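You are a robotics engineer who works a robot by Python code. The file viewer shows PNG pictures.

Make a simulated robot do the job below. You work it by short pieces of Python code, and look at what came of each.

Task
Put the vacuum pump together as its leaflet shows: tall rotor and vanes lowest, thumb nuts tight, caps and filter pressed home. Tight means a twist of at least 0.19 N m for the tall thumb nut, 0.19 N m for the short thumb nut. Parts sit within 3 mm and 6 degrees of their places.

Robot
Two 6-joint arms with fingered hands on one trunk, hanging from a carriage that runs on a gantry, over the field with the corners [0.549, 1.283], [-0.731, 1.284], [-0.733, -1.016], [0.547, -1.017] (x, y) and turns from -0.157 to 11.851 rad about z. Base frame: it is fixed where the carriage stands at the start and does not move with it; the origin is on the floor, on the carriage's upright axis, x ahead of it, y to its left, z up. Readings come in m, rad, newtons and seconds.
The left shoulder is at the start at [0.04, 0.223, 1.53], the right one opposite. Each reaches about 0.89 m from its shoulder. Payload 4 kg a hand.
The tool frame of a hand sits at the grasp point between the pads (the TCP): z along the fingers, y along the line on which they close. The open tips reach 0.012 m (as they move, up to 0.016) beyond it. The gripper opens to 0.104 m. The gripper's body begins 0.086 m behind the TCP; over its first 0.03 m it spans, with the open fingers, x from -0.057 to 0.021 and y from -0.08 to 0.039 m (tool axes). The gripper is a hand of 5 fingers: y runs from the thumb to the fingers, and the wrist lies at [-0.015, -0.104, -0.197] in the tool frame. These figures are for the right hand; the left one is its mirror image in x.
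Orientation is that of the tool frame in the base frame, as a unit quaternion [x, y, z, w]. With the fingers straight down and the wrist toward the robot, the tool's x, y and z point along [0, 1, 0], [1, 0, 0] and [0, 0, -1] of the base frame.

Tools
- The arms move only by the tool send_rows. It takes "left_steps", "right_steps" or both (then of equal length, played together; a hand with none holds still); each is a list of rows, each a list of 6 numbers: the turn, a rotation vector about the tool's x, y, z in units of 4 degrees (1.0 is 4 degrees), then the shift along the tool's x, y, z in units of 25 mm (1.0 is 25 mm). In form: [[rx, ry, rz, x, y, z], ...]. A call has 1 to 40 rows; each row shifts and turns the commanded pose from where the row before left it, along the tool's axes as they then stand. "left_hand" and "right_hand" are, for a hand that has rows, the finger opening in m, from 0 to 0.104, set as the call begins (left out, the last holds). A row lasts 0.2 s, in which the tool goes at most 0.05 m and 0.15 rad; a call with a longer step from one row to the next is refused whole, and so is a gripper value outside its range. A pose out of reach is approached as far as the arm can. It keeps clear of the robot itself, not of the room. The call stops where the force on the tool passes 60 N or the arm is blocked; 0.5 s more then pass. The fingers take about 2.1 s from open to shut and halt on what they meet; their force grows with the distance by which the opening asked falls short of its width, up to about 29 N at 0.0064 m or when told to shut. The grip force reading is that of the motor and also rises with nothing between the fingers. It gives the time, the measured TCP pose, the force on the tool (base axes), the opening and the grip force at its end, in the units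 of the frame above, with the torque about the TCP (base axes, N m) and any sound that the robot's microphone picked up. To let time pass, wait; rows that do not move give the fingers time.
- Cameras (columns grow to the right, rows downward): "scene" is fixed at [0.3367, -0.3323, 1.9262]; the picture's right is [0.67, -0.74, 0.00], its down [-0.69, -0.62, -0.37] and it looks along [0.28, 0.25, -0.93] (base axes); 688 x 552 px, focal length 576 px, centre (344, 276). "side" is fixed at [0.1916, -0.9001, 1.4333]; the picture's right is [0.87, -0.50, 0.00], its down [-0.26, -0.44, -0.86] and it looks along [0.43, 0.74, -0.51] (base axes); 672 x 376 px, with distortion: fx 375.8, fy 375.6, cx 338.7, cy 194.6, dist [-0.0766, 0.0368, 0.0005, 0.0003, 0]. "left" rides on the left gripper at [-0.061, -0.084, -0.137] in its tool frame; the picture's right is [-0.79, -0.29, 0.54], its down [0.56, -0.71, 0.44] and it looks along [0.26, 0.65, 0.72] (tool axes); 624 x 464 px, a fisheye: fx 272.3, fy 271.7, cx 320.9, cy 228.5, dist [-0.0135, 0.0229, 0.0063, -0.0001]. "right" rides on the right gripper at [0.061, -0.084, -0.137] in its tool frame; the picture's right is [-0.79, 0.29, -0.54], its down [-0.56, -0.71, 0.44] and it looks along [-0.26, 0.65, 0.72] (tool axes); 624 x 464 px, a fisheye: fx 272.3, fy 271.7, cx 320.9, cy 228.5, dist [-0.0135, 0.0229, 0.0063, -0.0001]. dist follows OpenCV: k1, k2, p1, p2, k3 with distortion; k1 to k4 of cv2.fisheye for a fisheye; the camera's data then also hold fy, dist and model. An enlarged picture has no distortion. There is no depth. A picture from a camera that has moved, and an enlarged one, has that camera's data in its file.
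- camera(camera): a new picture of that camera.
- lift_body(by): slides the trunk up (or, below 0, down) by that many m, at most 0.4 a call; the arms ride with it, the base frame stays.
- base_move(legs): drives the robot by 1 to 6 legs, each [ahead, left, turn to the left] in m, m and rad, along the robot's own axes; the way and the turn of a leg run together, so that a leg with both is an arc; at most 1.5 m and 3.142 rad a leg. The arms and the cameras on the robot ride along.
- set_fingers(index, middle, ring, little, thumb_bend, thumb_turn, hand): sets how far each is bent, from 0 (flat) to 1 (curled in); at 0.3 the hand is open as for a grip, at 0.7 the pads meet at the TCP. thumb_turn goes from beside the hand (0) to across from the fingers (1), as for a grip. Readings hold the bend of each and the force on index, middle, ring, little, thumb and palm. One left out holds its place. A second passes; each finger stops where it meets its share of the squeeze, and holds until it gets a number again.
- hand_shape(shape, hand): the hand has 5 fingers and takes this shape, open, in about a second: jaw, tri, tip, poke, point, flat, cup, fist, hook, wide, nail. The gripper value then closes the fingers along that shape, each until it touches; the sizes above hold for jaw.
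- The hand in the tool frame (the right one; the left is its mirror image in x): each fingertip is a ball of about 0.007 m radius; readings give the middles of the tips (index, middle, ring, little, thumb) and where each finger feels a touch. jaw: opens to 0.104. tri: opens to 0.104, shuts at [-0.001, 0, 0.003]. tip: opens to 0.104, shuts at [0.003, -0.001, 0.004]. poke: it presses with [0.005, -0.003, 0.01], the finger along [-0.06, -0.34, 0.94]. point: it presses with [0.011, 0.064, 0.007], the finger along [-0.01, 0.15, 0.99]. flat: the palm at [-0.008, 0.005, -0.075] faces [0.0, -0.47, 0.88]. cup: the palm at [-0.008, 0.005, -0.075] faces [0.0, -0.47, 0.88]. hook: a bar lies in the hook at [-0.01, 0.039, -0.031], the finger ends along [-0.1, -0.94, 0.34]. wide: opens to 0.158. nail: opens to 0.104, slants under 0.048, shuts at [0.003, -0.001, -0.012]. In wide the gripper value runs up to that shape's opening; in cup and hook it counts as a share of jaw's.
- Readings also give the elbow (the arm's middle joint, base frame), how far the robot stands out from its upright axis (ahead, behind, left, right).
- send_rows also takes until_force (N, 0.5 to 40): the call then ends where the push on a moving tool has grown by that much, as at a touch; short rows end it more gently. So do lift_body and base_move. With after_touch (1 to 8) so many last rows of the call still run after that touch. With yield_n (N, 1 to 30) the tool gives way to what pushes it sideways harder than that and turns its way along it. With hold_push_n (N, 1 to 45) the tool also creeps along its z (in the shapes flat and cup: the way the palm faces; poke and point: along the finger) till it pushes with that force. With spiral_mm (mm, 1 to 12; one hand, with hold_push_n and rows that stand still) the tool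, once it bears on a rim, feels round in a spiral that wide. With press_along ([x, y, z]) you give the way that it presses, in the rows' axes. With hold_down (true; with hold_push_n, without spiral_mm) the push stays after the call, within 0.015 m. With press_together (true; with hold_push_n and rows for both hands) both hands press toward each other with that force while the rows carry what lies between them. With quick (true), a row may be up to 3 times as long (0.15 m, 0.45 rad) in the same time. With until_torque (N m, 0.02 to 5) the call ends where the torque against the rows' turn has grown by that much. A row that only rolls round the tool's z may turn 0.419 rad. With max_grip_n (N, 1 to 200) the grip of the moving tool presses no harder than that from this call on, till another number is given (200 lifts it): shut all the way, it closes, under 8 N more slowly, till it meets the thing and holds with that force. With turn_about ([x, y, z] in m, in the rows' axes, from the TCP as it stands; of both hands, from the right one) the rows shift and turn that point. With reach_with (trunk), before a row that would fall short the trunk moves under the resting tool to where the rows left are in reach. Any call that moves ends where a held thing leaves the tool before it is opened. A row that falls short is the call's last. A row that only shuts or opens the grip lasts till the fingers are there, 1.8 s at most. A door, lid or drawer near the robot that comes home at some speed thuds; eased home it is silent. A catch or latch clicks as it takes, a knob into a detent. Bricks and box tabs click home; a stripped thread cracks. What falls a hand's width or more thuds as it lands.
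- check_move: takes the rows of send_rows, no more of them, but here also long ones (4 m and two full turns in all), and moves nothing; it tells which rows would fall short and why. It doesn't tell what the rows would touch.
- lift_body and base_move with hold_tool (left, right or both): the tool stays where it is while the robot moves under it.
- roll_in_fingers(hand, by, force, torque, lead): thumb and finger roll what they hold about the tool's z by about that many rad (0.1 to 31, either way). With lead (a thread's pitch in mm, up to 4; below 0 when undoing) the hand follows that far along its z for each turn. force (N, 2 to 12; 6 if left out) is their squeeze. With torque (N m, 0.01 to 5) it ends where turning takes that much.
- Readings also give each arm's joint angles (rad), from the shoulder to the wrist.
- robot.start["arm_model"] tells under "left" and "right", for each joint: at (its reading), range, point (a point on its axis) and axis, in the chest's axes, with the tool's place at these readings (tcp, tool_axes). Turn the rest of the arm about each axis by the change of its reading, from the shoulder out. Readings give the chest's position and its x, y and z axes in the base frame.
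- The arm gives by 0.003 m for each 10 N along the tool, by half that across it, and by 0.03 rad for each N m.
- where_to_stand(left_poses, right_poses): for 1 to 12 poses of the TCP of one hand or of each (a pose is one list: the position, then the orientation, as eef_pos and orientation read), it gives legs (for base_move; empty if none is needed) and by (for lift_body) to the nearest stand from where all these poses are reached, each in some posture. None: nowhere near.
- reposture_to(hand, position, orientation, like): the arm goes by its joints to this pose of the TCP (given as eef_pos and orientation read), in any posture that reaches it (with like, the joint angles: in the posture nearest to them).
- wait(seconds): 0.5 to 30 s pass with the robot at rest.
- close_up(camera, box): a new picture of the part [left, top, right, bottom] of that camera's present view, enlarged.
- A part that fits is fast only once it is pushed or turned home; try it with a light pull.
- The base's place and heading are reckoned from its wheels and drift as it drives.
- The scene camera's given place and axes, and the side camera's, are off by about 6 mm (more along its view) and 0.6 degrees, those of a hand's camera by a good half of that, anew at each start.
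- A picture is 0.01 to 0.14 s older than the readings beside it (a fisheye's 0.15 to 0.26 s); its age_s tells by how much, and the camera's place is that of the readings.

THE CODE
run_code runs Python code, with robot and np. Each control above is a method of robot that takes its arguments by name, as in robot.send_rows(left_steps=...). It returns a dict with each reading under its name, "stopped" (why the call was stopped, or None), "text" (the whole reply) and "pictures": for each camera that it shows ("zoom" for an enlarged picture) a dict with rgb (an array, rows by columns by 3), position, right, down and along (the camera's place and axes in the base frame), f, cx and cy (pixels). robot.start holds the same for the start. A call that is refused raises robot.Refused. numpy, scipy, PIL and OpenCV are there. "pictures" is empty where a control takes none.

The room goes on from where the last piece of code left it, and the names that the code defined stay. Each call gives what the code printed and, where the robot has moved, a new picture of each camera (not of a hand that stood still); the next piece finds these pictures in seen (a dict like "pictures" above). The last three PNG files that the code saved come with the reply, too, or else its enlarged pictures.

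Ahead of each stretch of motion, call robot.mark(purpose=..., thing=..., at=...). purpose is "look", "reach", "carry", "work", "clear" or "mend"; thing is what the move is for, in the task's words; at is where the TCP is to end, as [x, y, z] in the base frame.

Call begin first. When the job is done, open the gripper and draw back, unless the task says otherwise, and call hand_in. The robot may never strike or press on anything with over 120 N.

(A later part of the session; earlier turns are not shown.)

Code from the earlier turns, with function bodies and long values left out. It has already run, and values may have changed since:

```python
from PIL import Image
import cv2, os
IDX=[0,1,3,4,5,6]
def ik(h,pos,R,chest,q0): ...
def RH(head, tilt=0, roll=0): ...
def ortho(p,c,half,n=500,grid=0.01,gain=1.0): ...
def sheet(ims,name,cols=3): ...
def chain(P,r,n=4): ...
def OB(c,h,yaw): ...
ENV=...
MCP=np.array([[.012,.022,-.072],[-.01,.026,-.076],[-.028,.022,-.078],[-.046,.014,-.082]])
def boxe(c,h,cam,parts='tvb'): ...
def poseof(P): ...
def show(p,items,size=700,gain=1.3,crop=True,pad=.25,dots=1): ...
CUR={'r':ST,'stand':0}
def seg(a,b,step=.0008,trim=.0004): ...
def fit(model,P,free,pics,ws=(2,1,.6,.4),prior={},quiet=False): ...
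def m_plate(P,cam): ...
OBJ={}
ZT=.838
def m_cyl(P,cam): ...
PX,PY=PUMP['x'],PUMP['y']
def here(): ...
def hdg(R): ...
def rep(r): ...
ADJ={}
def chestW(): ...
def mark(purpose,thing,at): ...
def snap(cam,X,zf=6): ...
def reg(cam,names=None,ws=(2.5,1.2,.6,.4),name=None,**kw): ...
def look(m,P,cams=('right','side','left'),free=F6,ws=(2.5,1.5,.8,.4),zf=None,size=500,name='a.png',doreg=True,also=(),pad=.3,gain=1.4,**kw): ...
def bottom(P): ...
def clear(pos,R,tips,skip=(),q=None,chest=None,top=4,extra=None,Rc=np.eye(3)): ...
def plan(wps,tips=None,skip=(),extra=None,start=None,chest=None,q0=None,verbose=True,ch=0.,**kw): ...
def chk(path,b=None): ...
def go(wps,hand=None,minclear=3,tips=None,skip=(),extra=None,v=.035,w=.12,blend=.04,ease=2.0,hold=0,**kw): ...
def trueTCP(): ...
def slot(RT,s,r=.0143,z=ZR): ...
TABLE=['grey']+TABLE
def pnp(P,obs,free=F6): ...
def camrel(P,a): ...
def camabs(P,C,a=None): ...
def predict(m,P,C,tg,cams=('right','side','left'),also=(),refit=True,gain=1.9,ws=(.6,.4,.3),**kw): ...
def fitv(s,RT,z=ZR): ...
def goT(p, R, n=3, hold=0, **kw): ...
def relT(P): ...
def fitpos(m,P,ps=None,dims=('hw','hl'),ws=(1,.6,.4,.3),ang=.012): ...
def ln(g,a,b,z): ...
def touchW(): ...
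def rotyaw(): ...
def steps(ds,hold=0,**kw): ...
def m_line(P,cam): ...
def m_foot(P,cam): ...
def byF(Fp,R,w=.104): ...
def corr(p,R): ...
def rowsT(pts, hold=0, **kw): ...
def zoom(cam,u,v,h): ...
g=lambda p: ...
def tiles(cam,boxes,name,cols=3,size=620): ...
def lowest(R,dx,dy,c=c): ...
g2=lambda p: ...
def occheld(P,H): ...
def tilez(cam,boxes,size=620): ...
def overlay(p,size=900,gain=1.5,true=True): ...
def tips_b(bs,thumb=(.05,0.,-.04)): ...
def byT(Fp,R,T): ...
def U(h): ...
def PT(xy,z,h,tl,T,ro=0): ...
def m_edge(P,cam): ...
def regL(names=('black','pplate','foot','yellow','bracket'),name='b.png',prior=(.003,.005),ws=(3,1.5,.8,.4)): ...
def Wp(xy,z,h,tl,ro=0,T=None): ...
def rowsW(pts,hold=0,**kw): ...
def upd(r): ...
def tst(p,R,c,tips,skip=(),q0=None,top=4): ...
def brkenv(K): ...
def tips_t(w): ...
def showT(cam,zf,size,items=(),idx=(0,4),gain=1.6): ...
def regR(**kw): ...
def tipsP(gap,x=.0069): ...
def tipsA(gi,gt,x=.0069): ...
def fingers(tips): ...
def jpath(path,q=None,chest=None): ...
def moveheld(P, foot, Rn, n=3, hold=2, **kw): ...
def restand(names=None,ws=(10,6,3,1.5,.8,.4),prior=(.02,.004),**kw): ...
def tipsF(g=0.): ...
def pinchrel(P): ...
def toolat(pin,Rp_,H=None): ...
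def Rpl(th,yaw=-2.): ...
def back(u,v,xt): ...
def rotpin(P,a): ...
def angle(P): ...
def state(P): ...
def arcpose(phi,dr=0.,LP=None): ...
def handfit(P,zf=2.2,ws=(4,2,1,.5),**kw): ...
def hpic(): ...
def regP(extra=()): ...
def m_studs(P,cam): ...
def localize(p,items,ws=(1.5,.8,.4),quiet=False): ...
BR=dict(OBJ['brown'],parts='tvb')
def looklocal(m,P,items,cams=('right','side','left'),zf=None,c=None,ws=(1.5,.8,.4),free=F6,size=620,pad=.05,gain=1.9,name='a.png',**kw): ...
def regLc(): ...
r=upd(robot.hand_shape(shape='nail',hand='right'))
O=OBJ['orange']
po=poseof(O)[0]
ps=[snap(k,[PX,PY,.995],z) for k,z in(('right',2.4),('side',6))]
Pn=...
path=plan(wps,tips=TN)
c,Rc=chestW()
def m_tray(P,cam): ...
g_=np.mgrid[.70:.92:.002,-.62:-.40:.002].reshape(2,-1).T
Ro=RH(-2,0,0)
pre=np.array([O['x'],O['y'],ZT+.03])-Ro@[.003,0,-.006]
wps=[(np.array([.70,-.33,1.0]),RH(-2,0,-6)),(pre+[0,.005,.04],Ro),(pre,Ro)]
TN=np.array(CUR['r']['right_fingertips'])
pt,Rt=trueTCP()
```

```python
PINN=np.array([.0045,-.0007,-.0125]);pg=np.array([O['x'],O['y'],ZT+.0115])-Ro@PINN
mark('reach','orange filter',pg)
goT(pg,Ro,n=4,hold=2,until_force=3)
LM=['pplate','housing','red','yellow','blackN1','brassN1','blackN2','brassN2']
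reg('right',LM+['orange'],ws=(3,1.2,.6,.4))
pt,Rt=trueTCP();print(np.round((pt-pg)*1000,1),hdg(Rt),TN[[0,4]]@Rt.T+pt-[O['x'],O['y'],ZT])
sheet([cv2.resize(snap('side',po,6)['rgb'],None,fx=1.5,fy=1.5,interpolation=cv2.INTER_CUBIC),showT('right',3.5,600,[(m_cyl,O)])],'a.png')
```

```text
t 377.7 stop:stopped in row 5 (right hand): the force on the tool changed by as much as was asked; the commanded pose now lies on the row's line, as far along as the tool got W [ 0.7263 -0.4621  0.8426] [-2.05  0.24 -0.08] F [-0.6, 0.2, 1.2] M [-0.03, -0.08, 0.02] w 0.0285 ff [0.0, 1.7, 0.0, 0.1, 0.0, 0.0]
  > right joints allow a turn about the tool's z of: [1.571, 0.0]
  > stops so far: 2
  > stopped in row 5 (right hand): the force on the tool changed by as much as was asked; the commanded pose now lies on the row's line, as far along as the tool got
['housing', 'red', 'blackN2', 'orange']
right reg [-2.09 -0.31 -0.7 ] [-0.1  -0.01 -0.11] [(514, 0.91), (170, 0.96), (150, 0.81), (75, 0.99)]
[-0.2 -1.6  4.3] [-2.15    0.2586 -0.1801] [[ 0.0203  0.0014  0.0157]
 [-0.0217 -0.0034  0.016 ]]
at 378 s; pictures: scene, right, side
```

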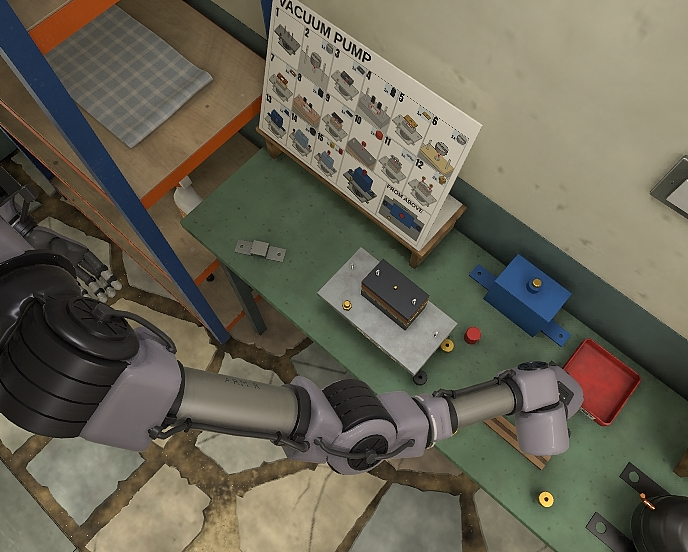

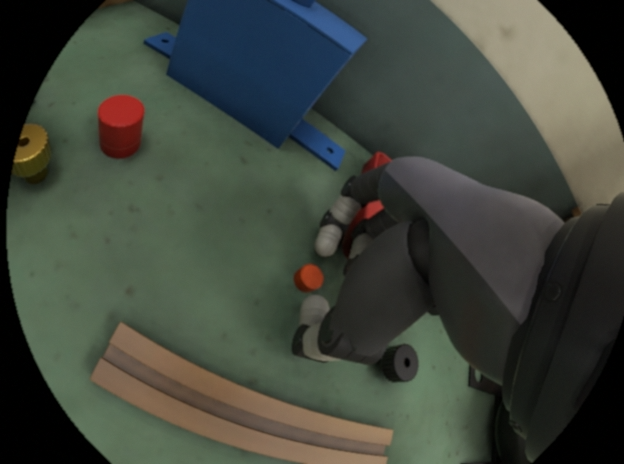

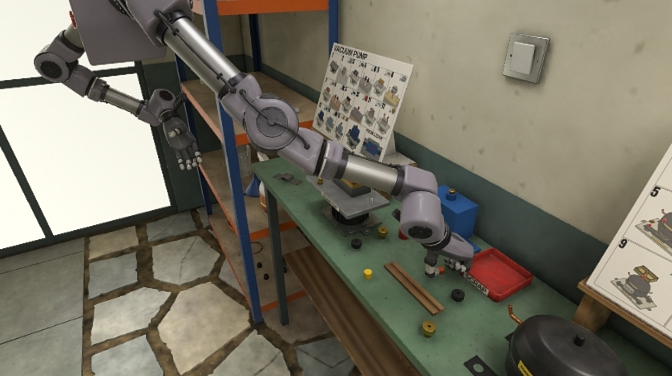

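```python
print(CUR['r']['right_touch'],[None if a is None else np.round(pt+Rt@a,4) for a in CUR['r']['right_touch']])
p1=snap('side',[.745,-.47,.855],6);p2=snap('right',[.75,-.47,.86],3)
Image.fromarray(np.hstack([cv2.resize((255*(p1['rgb']/255.)**(1/1.5)).astype(np.uint8),(1250,700),interpolation=cv2.INTER_CUBIC),cv2.resize((255*(p2['rgb']/255.)**(1/1.5)).astype(np.uint8),(700,700),interpolation=cv2.INTER_CUBIC)])).save('d.png')
```

```text
[None, [-0.0102, 0.0322, -0.0218], None, None, None] [None, array([ 0.7545, -0.475 ,  0.8633]), None, None, None]
at 378 s; pictures: d.png
```

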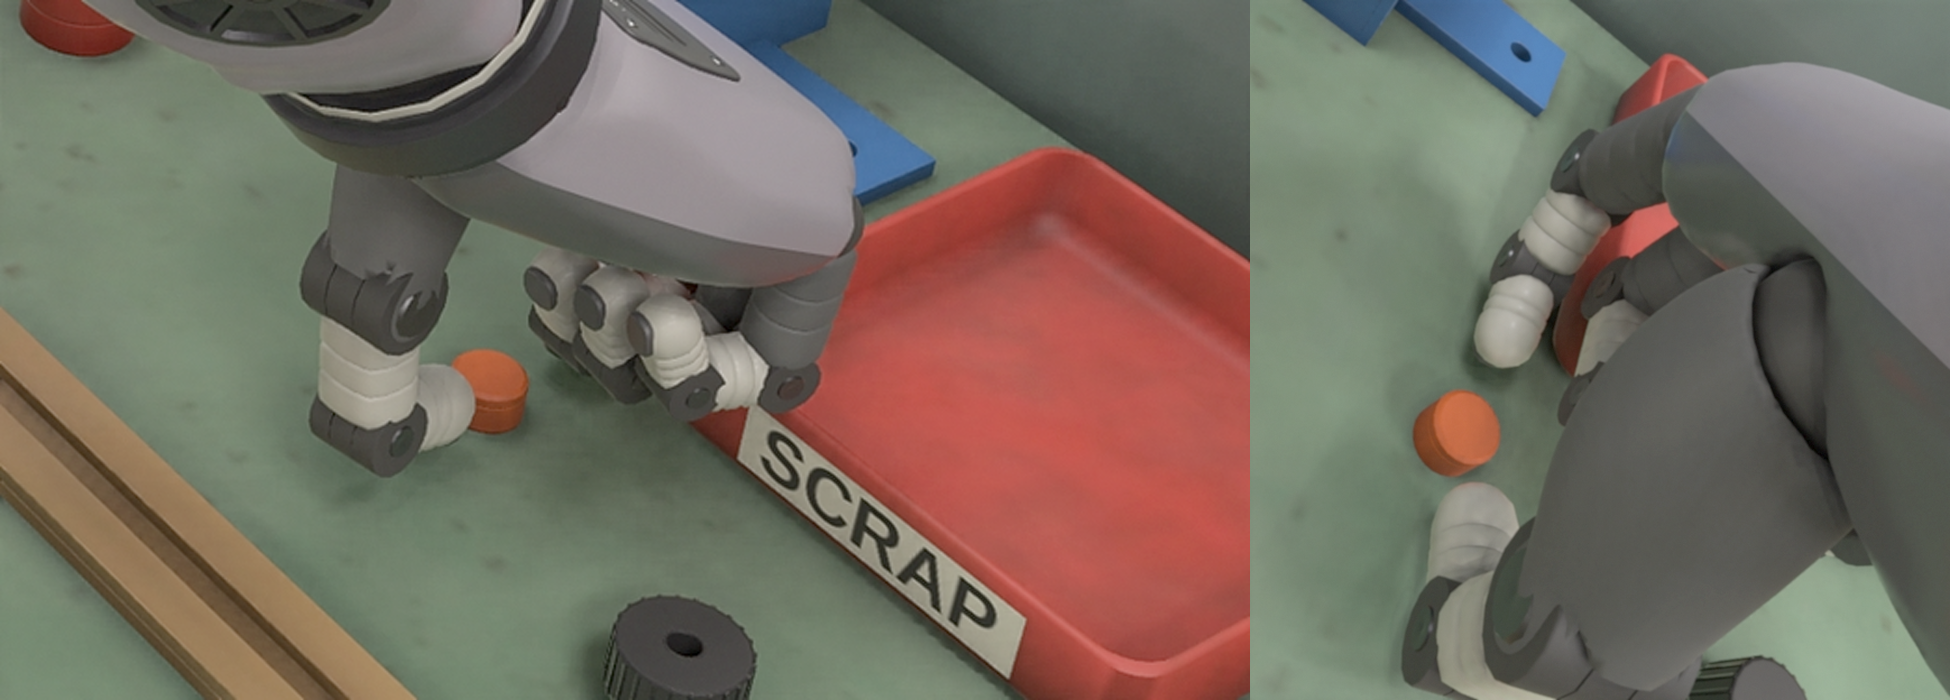

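```python
def m_tray(P,cam):
    w,l,r=P['hw'],P['hl'],P['rc'];out=[seg([-w,-l+r,0],[-w,l-r,0]),seg([w,-l+r,0],[w,l-r,0]),seg([-w+r,l,0],[w-r,l,0]),seg([-w+r,-l,0],[w-r,-l,0])]
    return out
Xt=np.array([.82,-.535,.8633]);pS=snap('scene',Xt,4);pD=snap('side',Xt,4.5)
sheet([ortho(p,Xt,.095,760,.01,1.4) for p in(pS,pD)],'d.png')
```

```text
at 378 s; pictures: d.png
```

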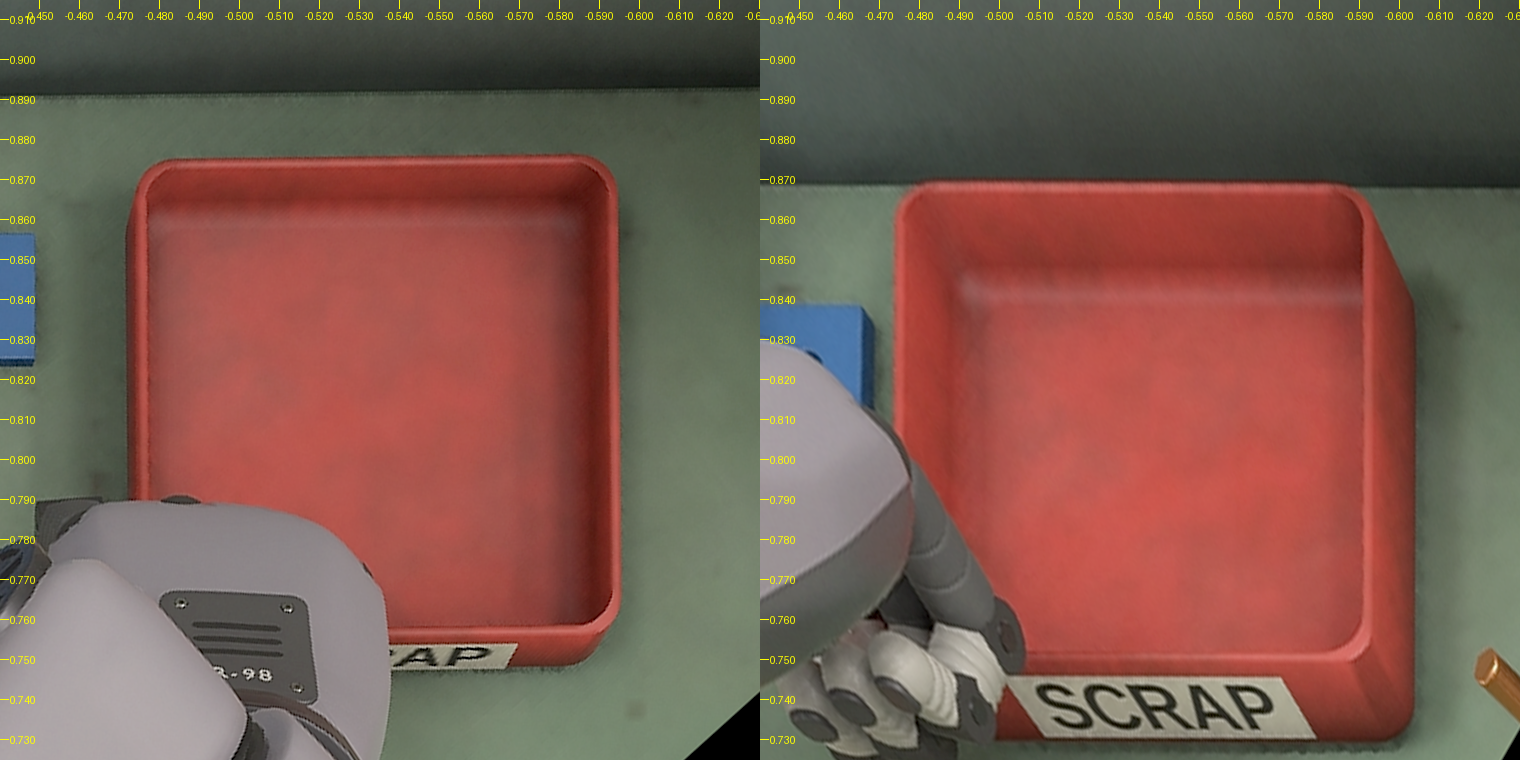

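```python
ENV['tray']=OB([.8155,-.5345,(ZT+.8633)/2],[.0605,.0605,(.8633-ZT)/2],0)
CURL={1:([-.010,.032,-.0315],[-.010,.002,-.028]),2:([-.029,.028,-.037],[-.027,-.001,-.034]),3:([-.047,.018,-.047],[-.044,-.004,-.044])}
def nailsph(T):
    a=chain([T[0],T[0]+[.001,.019,-.002],T[0]+[.002,.031,-.026],MCP[0]],[.007,.008,.0095,.0105],5);b=chain([T[4],T[4]+[0,-.019,-.001],T[4]+[0,-.028,-.036]],[.007,.0085,.011],5);return np.array(a+b)
EXN=nailsph(TN)
print(clear(pt,Rt,TN,extra=EXN,top=3))
for hd,ro in((8,-10),(14,-10),(18,-10),(14,-7),(20,-7)):
    R_=RH(hd,1.5,ro);p_=np.array([O['x'],O['y'],ZT+.008])-R_@PINN;q_,e_=ik('right',p_,R_,c,np.array(CUR['r']['right_joint angles']))
    print(hd,ro,round(e_,4),np.round(q_[IDX],2),clear(p_,R_,TN,skip=('table','orange'),extra=EXN,top=2))
```

```text
[(-0.1, 'tray', 'm'), (7.1, 'orange', 'i'), (8.5, 'table', 'held')]
8 -10 0.0 [ 0.39  0.62  0.73  1.03 -0.64 -0.93] [(1.3, 'tray', 'm'), (25.1, 'rail', 'held')]
14 -10 0.0 [ 0.46  0.64  0.61  1.16 -0.7  -1.18] [(3.6, 'tray', 'r'), (25.8, 'rail', 'held')]
18 -10 0.0 [ 0.61  0.64  0.37  1.26 -0.74 -1.46] [(3.6, 'tray', 'r'), (26.6, 'rail', 'held')]
14 -7 0.0012 [ 0.62  0.64  0.37  1.25 -0.74 -1.36] [(2.0, 'tray', 'r'), (26.1, 'rail', 'held')]
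20 -7 0.0076 [ 0.62  0.65  0.37  1.28 -0.79 -1.46] [(1.7, 'tray', 'r'), (27.3, 'rail', 'held')]
at 378 s; pictures: none, as the robot has not moved
```

```python
Ro=RH(12,1.5,-12);oc=np.array([O['x'],O['y'],ZT])
Rm=RH(5,1,-6)
pts=[(oc+[0,0,.019]-Rm@PINN,Rm),(oc+[0,0,.018]-Ro@PINN,Ro),(oc+[0,0,.0145]-Ro@PINN,Ro),(oc+[0,0,.012]-Ro@PINN,Ro)]
print([clear(p_,R_,TN,skip=('table',),extra=EXN,top=2) for p_,R_ in pts],chk([corr(*a) for a in pts]),chk([corr(oc+[0,0,.006]-Ro@PINN,Ro)]))
mark('reach','orange filter',pts[-1][0])
rowsT(pts,hold=2,until_force=3)
reg('right',LM+['orange'],ws=(3,1.2,.6,.4))
pt,Rt=trueTCP();print(hdg(Rt),np.round((TN[[0,4]]@Rt.T+pt-oc)*1000,1),np.round((pt+Rt@PINN-oc)*1000,1))
Image.fromarray(np.hstack([cv2.resize(snap('side',po,6)['rgb'],(1250,700),interpolation=cv2.INTER_CUBIC),cv2.resize(showT('right',3.5,700,[(m_cyl,O)]),(700,700))])).save('e.png')
```

```text
[[(6.4, 'tray', 'm'), (9.1, 'orange', 'i')], [(8.4, 'orange', 'i'), (9.7, 'tray', 'm')], [(6.8, 'orange', 'i'), (7.3, 'tray', 'm')], [(5.8, 'tray', 'm'), (6.1, 'orange', 'i')]] every row is in reach every row is in reach
Traceback (most recent call last):
  File "code267", line 6, in <module>
    rowsT(pts,hold=2,until_force=3)
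    ~~~~~^^^^^^^^^^^^^^^^^^^^^^^^^^
  File "code109", line 6, in rowsT
    path=[corr(p,R) for p,R in pts];r=upd(robot.send_rows(right_steps=torows(*here(),path)+[[0.]*6]*hold,**kw));rep(r);return r
                                          ~~~~~~~~~~~~~~~^^^^^^^^^^^^^^^^^^^^^^^^^^^^^^^^^^^^^^^^^^^^^^^^^^^^^
Refused: row 1 steps farther than a row can; nothing moved
at 378 s; pictures: scene, side
```

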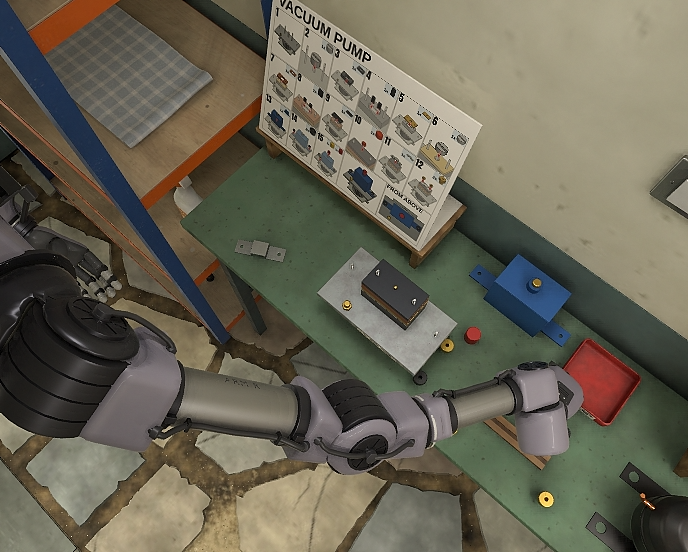

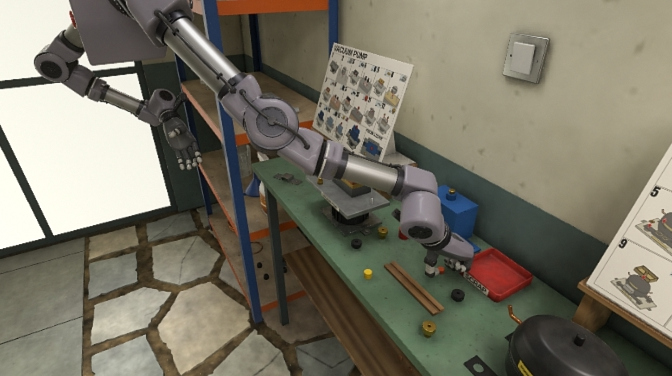

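```python
pts=[(oc+[0,0,z]-R_@PINN,R_) for z,R_ in((.0185,RH(1.5,.5,-3)),(.019,RH(7,1,-7.5)),(.018,RH(11,1.5,-11)),(.015,Ro),(.012,Ro))]
rowsT(pts,hold=2,until_force=3)
reg('right',LM+['orange'],ws=(3,1.2,.6,.4))
pt,Rt=trueTCP();print(hdg(Rt),np.round((TN[[0,4]]@Rt.T+pt-oc)*1000,1),np.round((pt+Rt@PINN-oc)*1000,1))
Image.fromarray(np.hstack([cv2.resize(snap('side',po,6)['rgb'],(1250,700),interpolation=cv2.INTER_CUBIC),cv2.resize(showT('right',3.5,700,[(m_cyl,O)]),(700,700))])).save('e.png')
```

```text
t 379.3 stop:None W [ 0.7282 -0.4623  0.8399] [ 12.4    1.78 -11.54] F [-0.3, 0.1, 0.7] M [0.02, -0.01, 0.03] w 0.0285 ff [0.0, 0.1, 0.0, 0.1, 0.0, 0.0]
  > right joints allow a turn about the tool's z of: [1.92, -0.175]
  > stops so far: 2
['housing', 'red', 'brassN1', 'blackN2', 'orange']
right reg [-2.14 -1.11 -0.38] [-0.16  0.    0.03] [(441, 0.83), (169, 0.88), (144, 0.6), (154, 0.86), (80, 0.94)]
[ 12.4347   1.7438 -11.6981] [[ 19.6   8.8  11.3]
 [-19.8  -6.2  11.8]] [ 0.4  0.9 11.6]
at 379 s; pictures: scene, right, side, e.png
```

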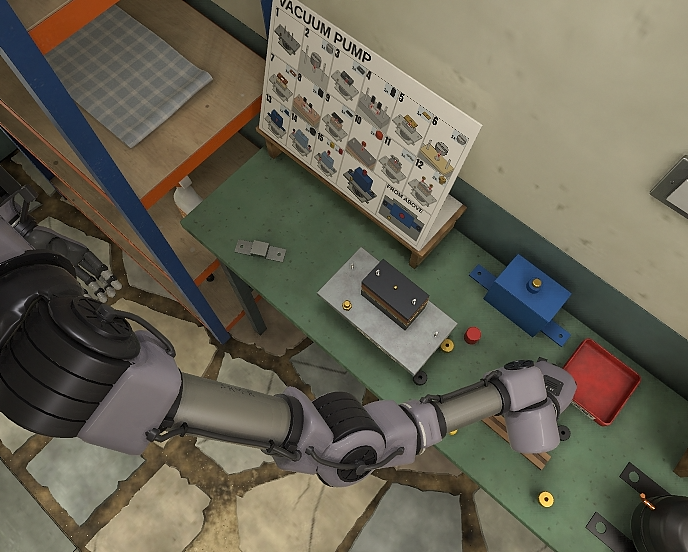

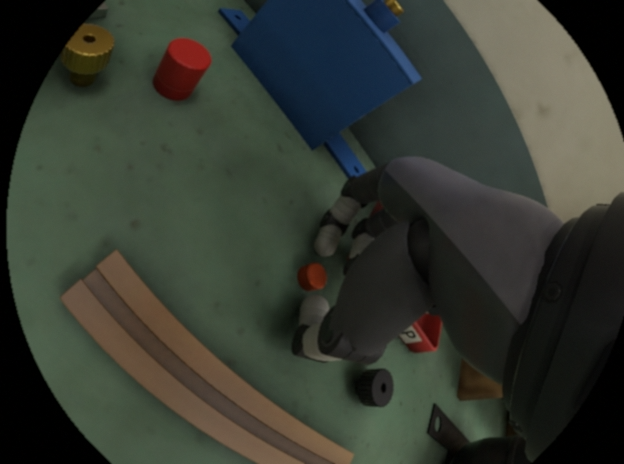

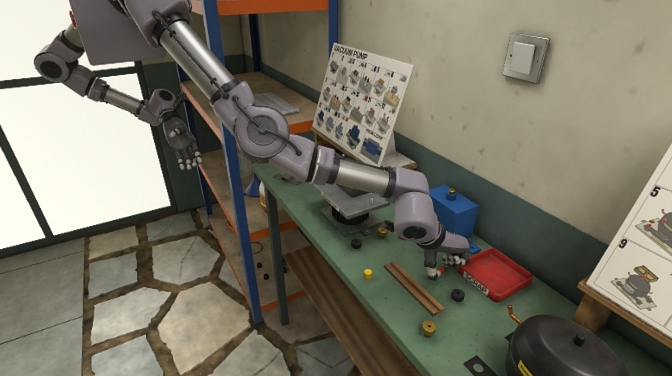

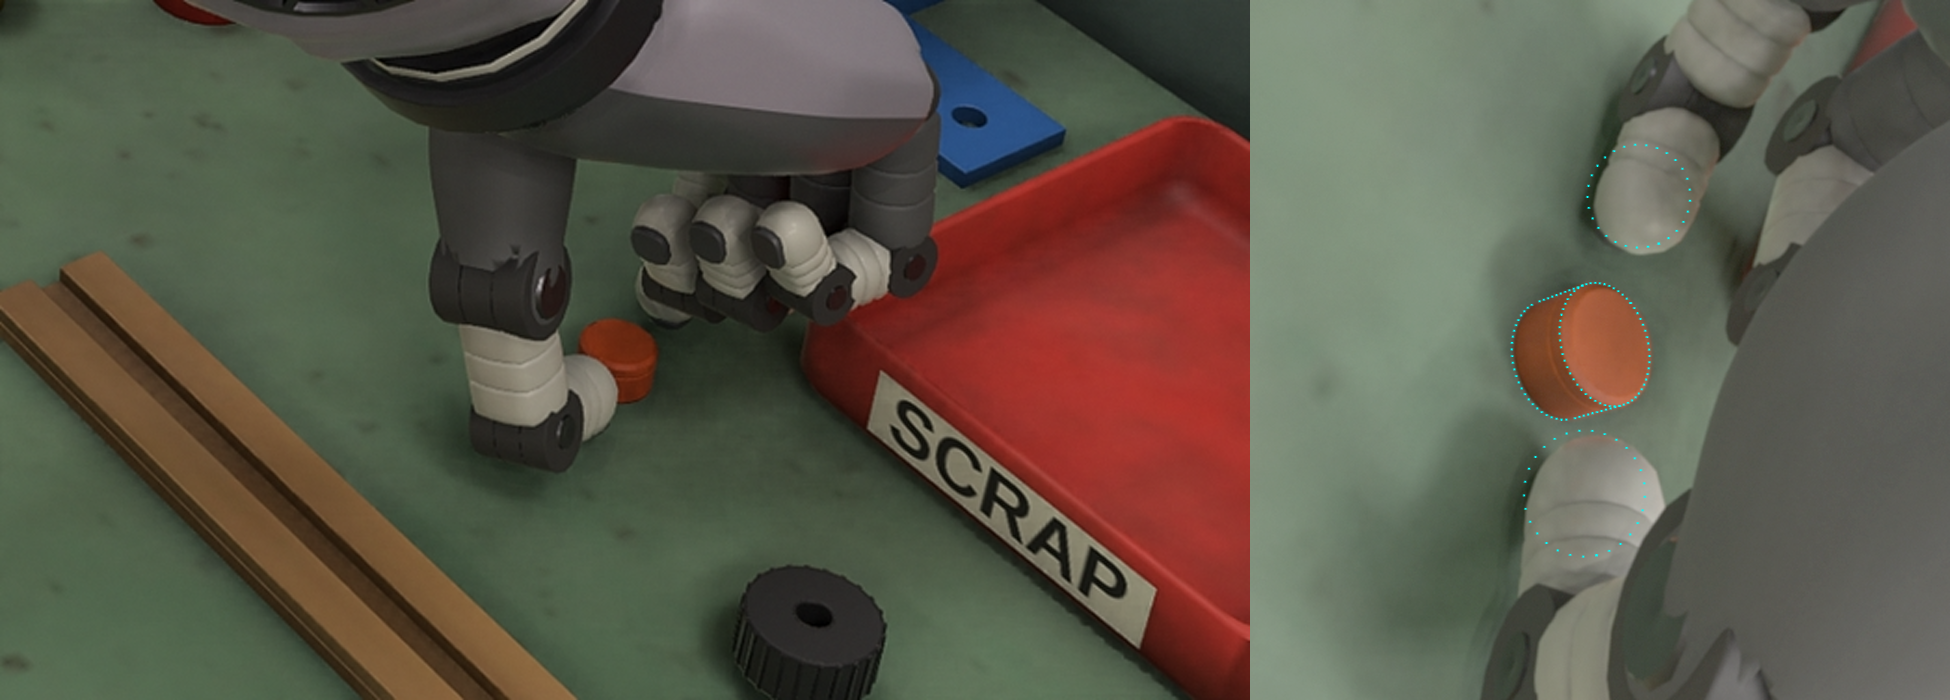

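```python
def dn(): return [float(a) for a in here()[1].T@[0,0,-1]]
mark('reach','orange filter',here()[0]-[0,0,.003])
r=upd(robot.send_rows(right_steps=[[0.]*6]*3,hold_push_n=3,press_along=dn()));rep(r);print(touchW(),r['right_touch'])
r=upd(robot.send_rows(right_steps=[[0.]*6]*3,right_hand=0.,max_grip_n=5,hold_push_n=3,press_along=dn()));rep(r);print(r['right_fingertips'],r['right_touch'],r['right_finger_force'])
reg('right',LM,ws=(3,1.2,.6,.4))
Po=look(m_cyl,dict(O,rx=0,ry=0),cams=('right','side'),doreg=False,zf={'right':5},ws=(2,1,.5,.3),prior={'rx':.05,'ry':.05},free=['x','y','z','rx','ry'],pad=.9,size=700)
pt,Rt=trueTCP();print(np.round((np.array(r['right_fingertips'])[[0,4]]@Rt.T+pt-bottom(Po))*1000,1),[np.round((pt+Rt@a-bottom(Po))*1000,1) for a in r['right_touch'] if a is not None])
```

```text
t 380.2 stop:None W [ 0.728  -0.4633  0.8372] [ 12.4    1.78 -11.54] F [-1.3, -0.1, 2.0] M [0.01, 0.0, 0.04] w 0.0284 ff [0.9, 0.0, 0.0, 0.0, 1.7, 0.1]
  > right joints allow a turn about the tool's z of: [0.524, 0.0]
  > stops so far: 2
[array([ 0.7401, -0.4483,  0.8401]), None, None, None, array([ 0.7085, -0.4602,  0.8409])] [[0.0113, 0.0151, -0.0048], None, None, None, [0.0062, -0.0183, -0.0056]]
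t 381.3 stop:None W [ 0.7295 -0.4629  0.8365] [ 12.4    1.78 -11.54] F [0.4, -0.1, 2.0] M [0.03, -0.01, 0.01] w 0.0132 ff [3.3, 0.0, 0.0, 0.1, 1.7, 0.0]
  > right joints allow a turn about the tool's z of: [0.524, 0.0]
  > stops so far: 2
[[0.0071, 0.0113, -0.0128], [-0.0098, -0.0032, -0.0469], [-0.0261, -0.0075, -0.0544], [-0.0426, -0.0106, -0.0619], [-0.0003, -0.0157, -0.0133]] [[0.0092, 0.0058, -0.0089], None, None, None, [0.003, -0.0114, -0.0122]] 5.4
['housing', 'red', 'brassN1', 'blackN2']
right reg [-3.18 -1.19 -0.44] [-0.23  0.   -0.03] [(451, 0.85), (169, 0.89), (139, 0.62), (154, 0.9)]
{'x': 722.01, 'y': -458.03, 'z': 846.97, 'rx': 0.24, 'ry': -0.4} [('right', 68, 0.99), ('side', 30, 1.0)]
[[ 12.4   5.9   8.8]
 [-12.5  -6.9  10. ]] [array([6.9, 6. , 4.4]), array([-8.9, -3. ,  8.4])]
at 381 s; pictures: scene, right, side, a.png
```

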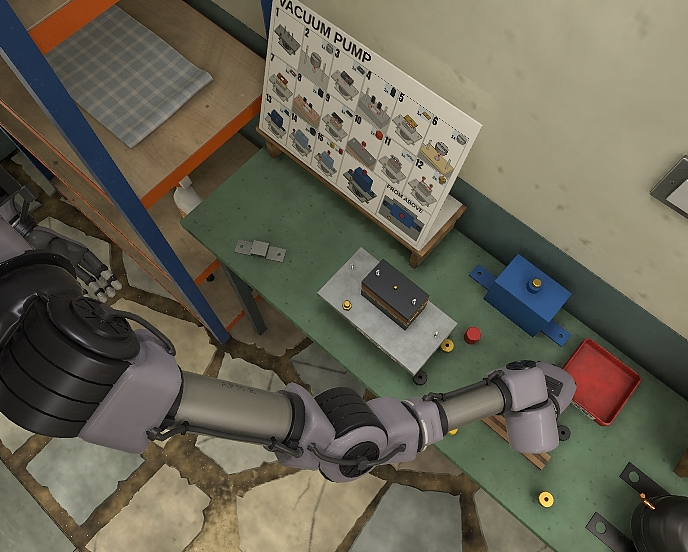

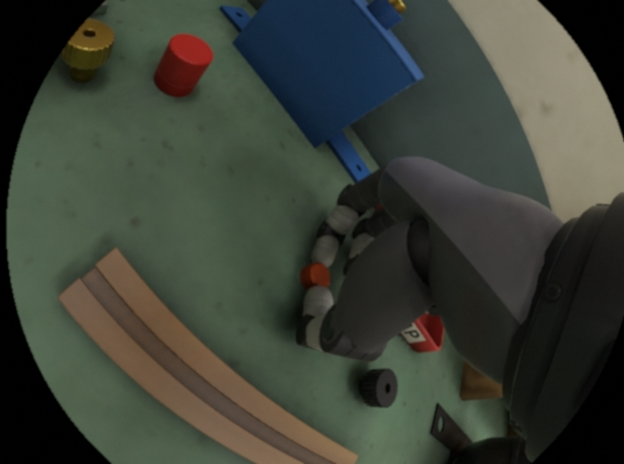

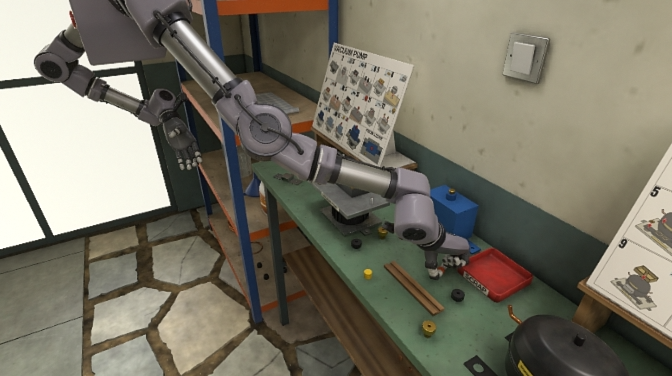

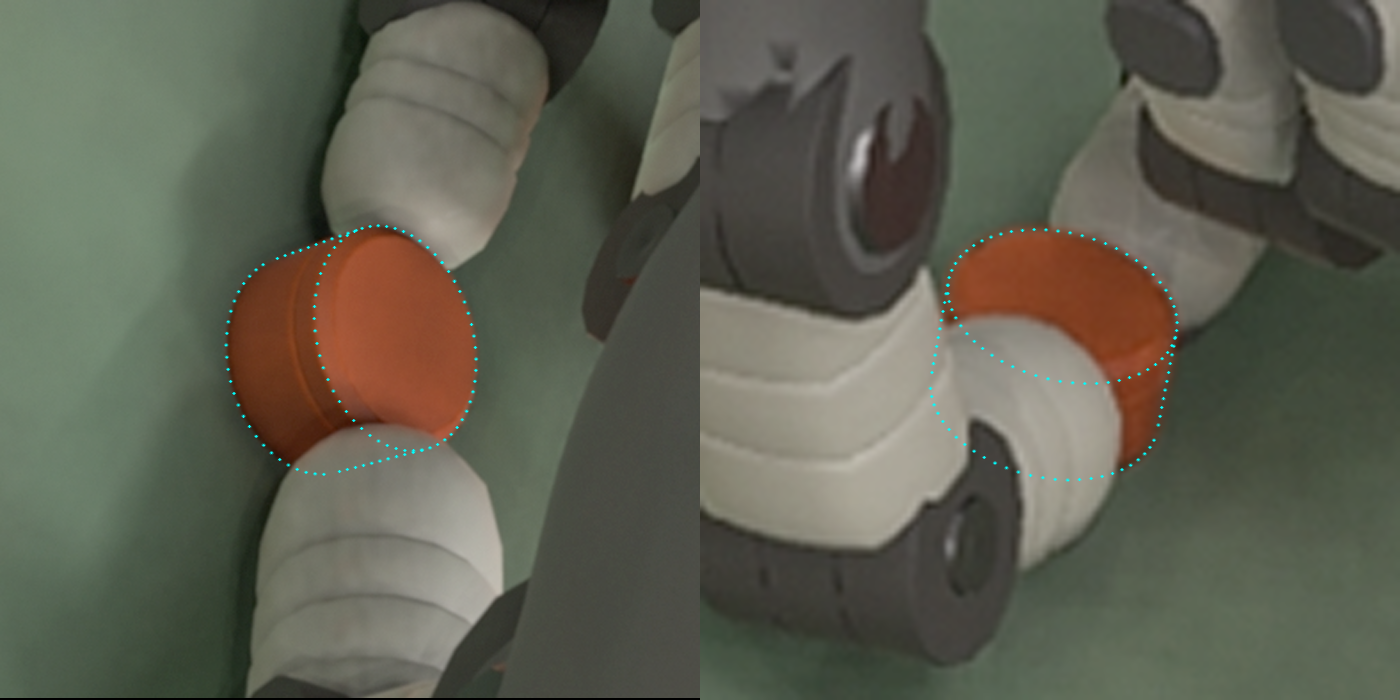

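```python
Co=camrel(Po,ADJ['right']);TABLE.remove('orange');ENV.pop('orange')
mark('carry','orange filter',here()[0]+[0,0,.016])
steps([[0,0,8],[0,0,16]],hold=2)
r=CUR['r'];print(r['right_fingertips'],r['right_touch'],r['right_finger_force'])
reg('right',LM,ws=(3,1.2,.6,.4))
Po=look(m_cyl,camabs(Po,Co),cams=('right','side'),doreg=False,zf={'right':5},ws=(2,1,.5,.3),prior={'rx':.2,'ry':.2},free=['x','y','z','rx','ry'],pad=.9,size=700)
pt,Rt=trueTCP();t,R=poseof(Po)
print(np.round((np.array(r['right_fingertips'])[[0,4]]@Rt.T+pt-bottom(Po))@R*1000,1),[np.round((pt+Rt@a-bottom(Po))@R*1000,1) for a in r['right_touch'] if a is not None])
```

```text
t 382.4 stop:None W [ 0.7281 -0.4612  0.8513] [ 12.4    1.78 -11.54] F [-0.2, 0.0, 0.8] M [-0.06, 0.01, 0.02] w 0.0099 ff [3.9, 0.0, 0.0, 0.1, 3.8, 0.1]
  > right joints allow a turn about the tool's z of: [1.92, -0.175]
  > stops so far: 2
  tip [ 0.7355 -0.4498  0.8627] [array([ 0.7317, -0.4518,  0.8612]), None, None, None, array([ 0.717 , -0.4592,  0.8623])]
[[0.0071, 0.01, -0.0128], [-0.0099, -0.0028, -0.0565], [-0.0275, -0.0061, -0.0631], [-0.0419, -0.0084, -0.0675], [0.0004, -0.015, -0.0138]] [[0.0063, 0.0058, -0.0112], None, None, None, [0.002, -0.0101, -0.012]] 4.7
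['housing', 'red', 'brassN1', 'blackN2']
right reg [-3.26 -1.06 -1.21] [-0.07  0.04 -0.  ] [(483, 0.88), (168, 0.9), (146, 0.52), (153, 0.82)]
{'x': 721.29, 'y': -457.65, 'z': 861.77, 'rx': 0.87, 'ry': 1.52} [('right', 54, 0.94), ('side', 40, 0.75)]
[[ 11.3   6.2   9.2]
 [-11.9  -5.4  10.3]] [array([7.5, 4.2, 7.6]), array([-7.2, -3.2,  8.5])]
at 382 s; pictures: scene, right, side, a.png
```

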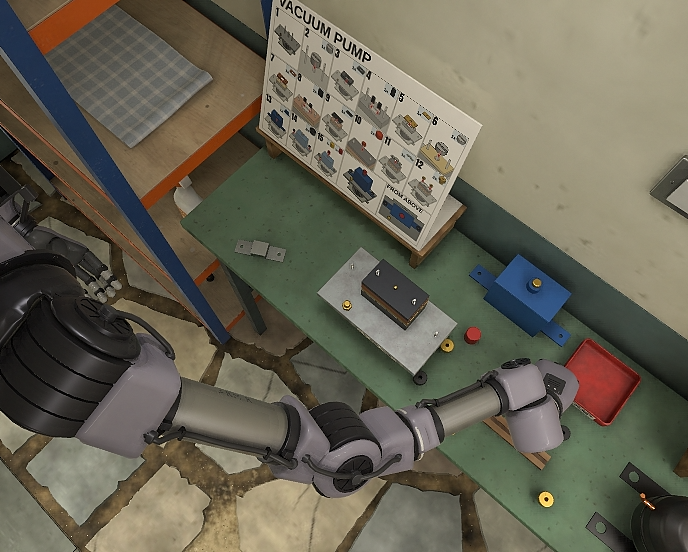

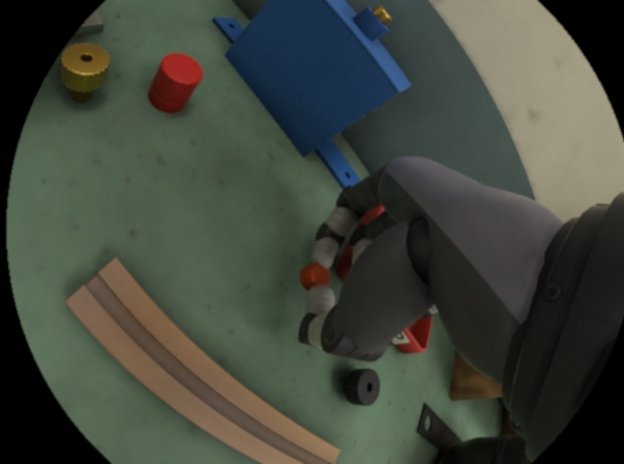

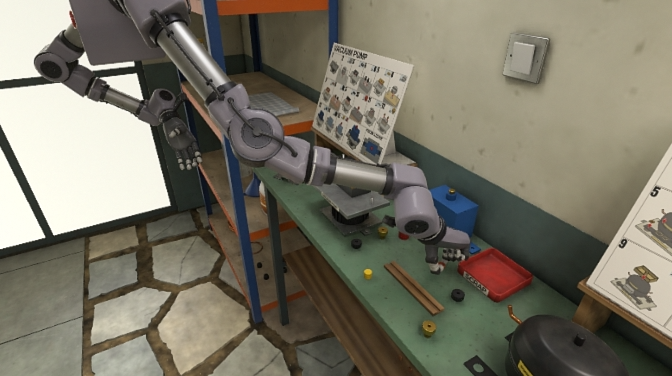

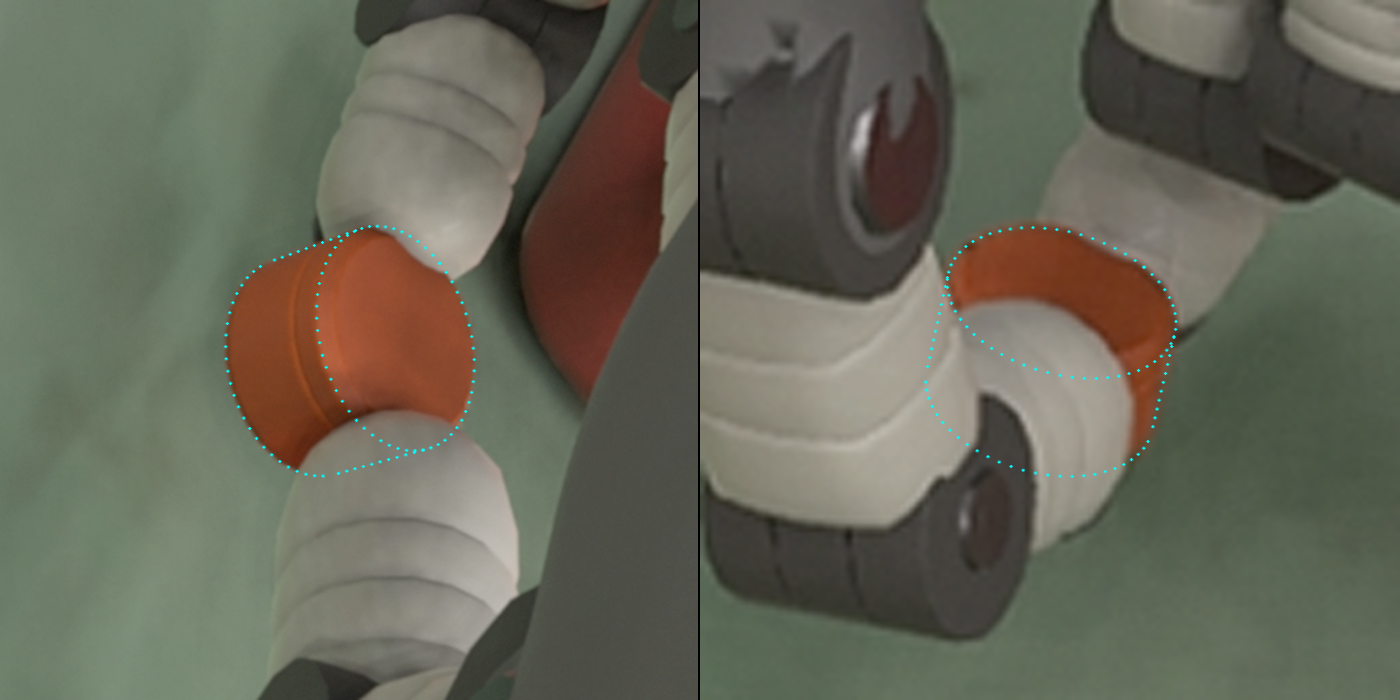

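```python
def zpic(box=(290,250,340,300)): return robot.close_up(camera='right',box=list(box))['pictures']['zoom']['rgb']
a=zpic();r=upd(robot.wait(seconds=2.));rep(r);print(r['right_fingertips'],r['right_touch']);b=zpic()
def om(i):
    i=i.astype(float);m=(i[...,0]>1.8*i[...,1])&(i[...,0]>50);yy,xx=np.nonzero(m[:,:430]);return round(xx.mean(),1),round(yy.mean(),1),len(xx),np.percentile(xx,.5)
print(om(a),om(b))
Image.fromarray((255*(np.hstack([a,b])/255.)**(1/1.5)).astype(np.uint8)).save('e.png')
```

```text
t 384.4 stop:None W [ 0.7281 -0.4613  0.8513] [ 12.4    1.78 -11.54] F [-0.1, 0.4, -0.2] M [0.03, 0.0, 0.02] w 0.0099 ff [3.9, 0.0, 0.1, 0.0, 3.8, 0.1]
  > stops so far: 2
[[0.0071, 0.01, -0.0128], [-0.01, -0.0022, -0.0576], [-0.0269, -0.0046, -0.0642], [-0.0423, -0.0084, -0.0693], [0.0004, -0.015, -0.0138]] [[0.0057, 0.0056, -0.0113], None, None, None, [0.0012, -0.0094, -0.012]]
(np.float64(304.9), np.float64(317.8), 43390, np.float64(187.0)) (np.float64(304.9), np.float64(318.0), 43452, np.float64(187.0))
at 384 s; pictures: scene, side, e.png
```

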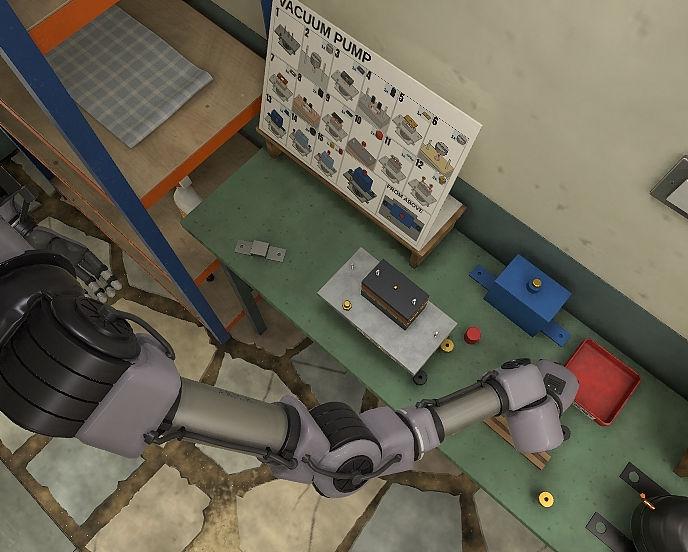

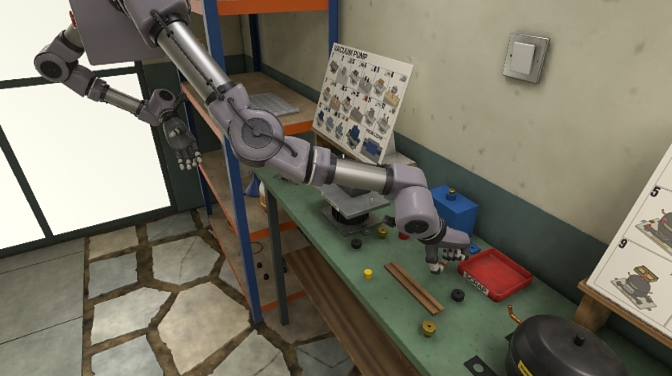

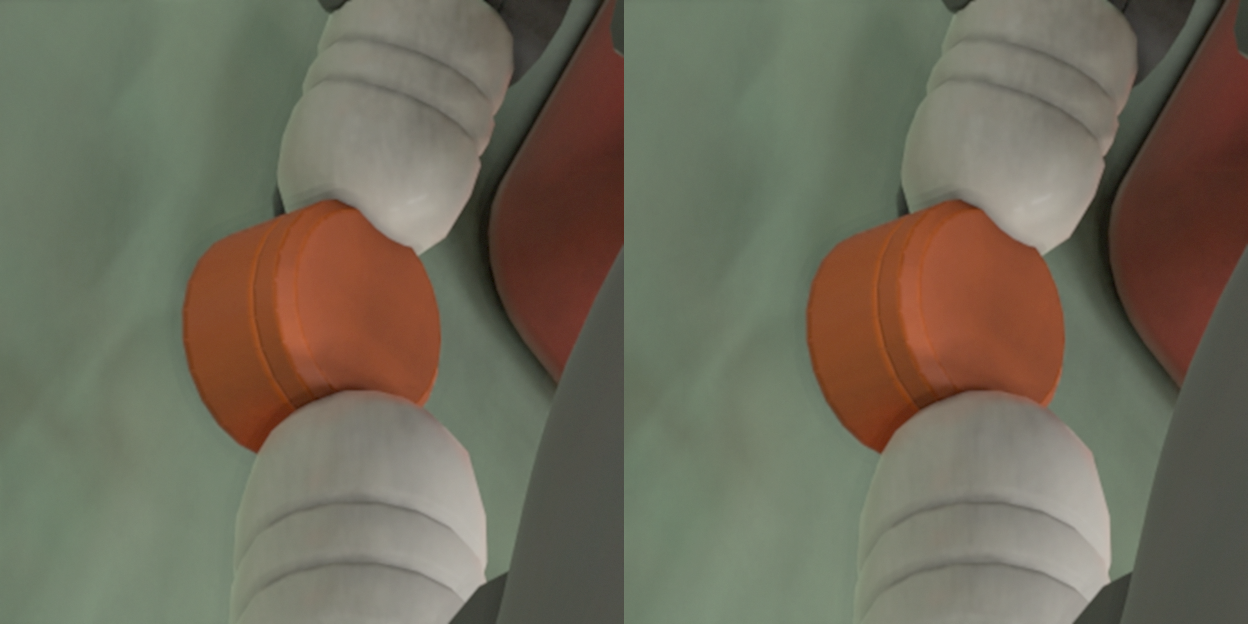

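```python
import inspect
a=robot.camera(camera='scene')['pictures']['scene']['rgb'];b=robot.camera(camera='side')['pictures']['side']['rgb'];c=robot.camera(camera='right')['pictures']['right']['rgb'];d=robot.camera(camera='left')['pictures']['left']['rgb']
sheet([a,b,c,d],'all.png',2)
p=snap('scene',np.array([.83,.07,.945]),2.6)
Image.fromarray(p['rgb']).resize((1376,1104),Image.BICUBIC).save('leaf.png')
```

```text
at 384 s; pictures: all.png, leaf.png
```

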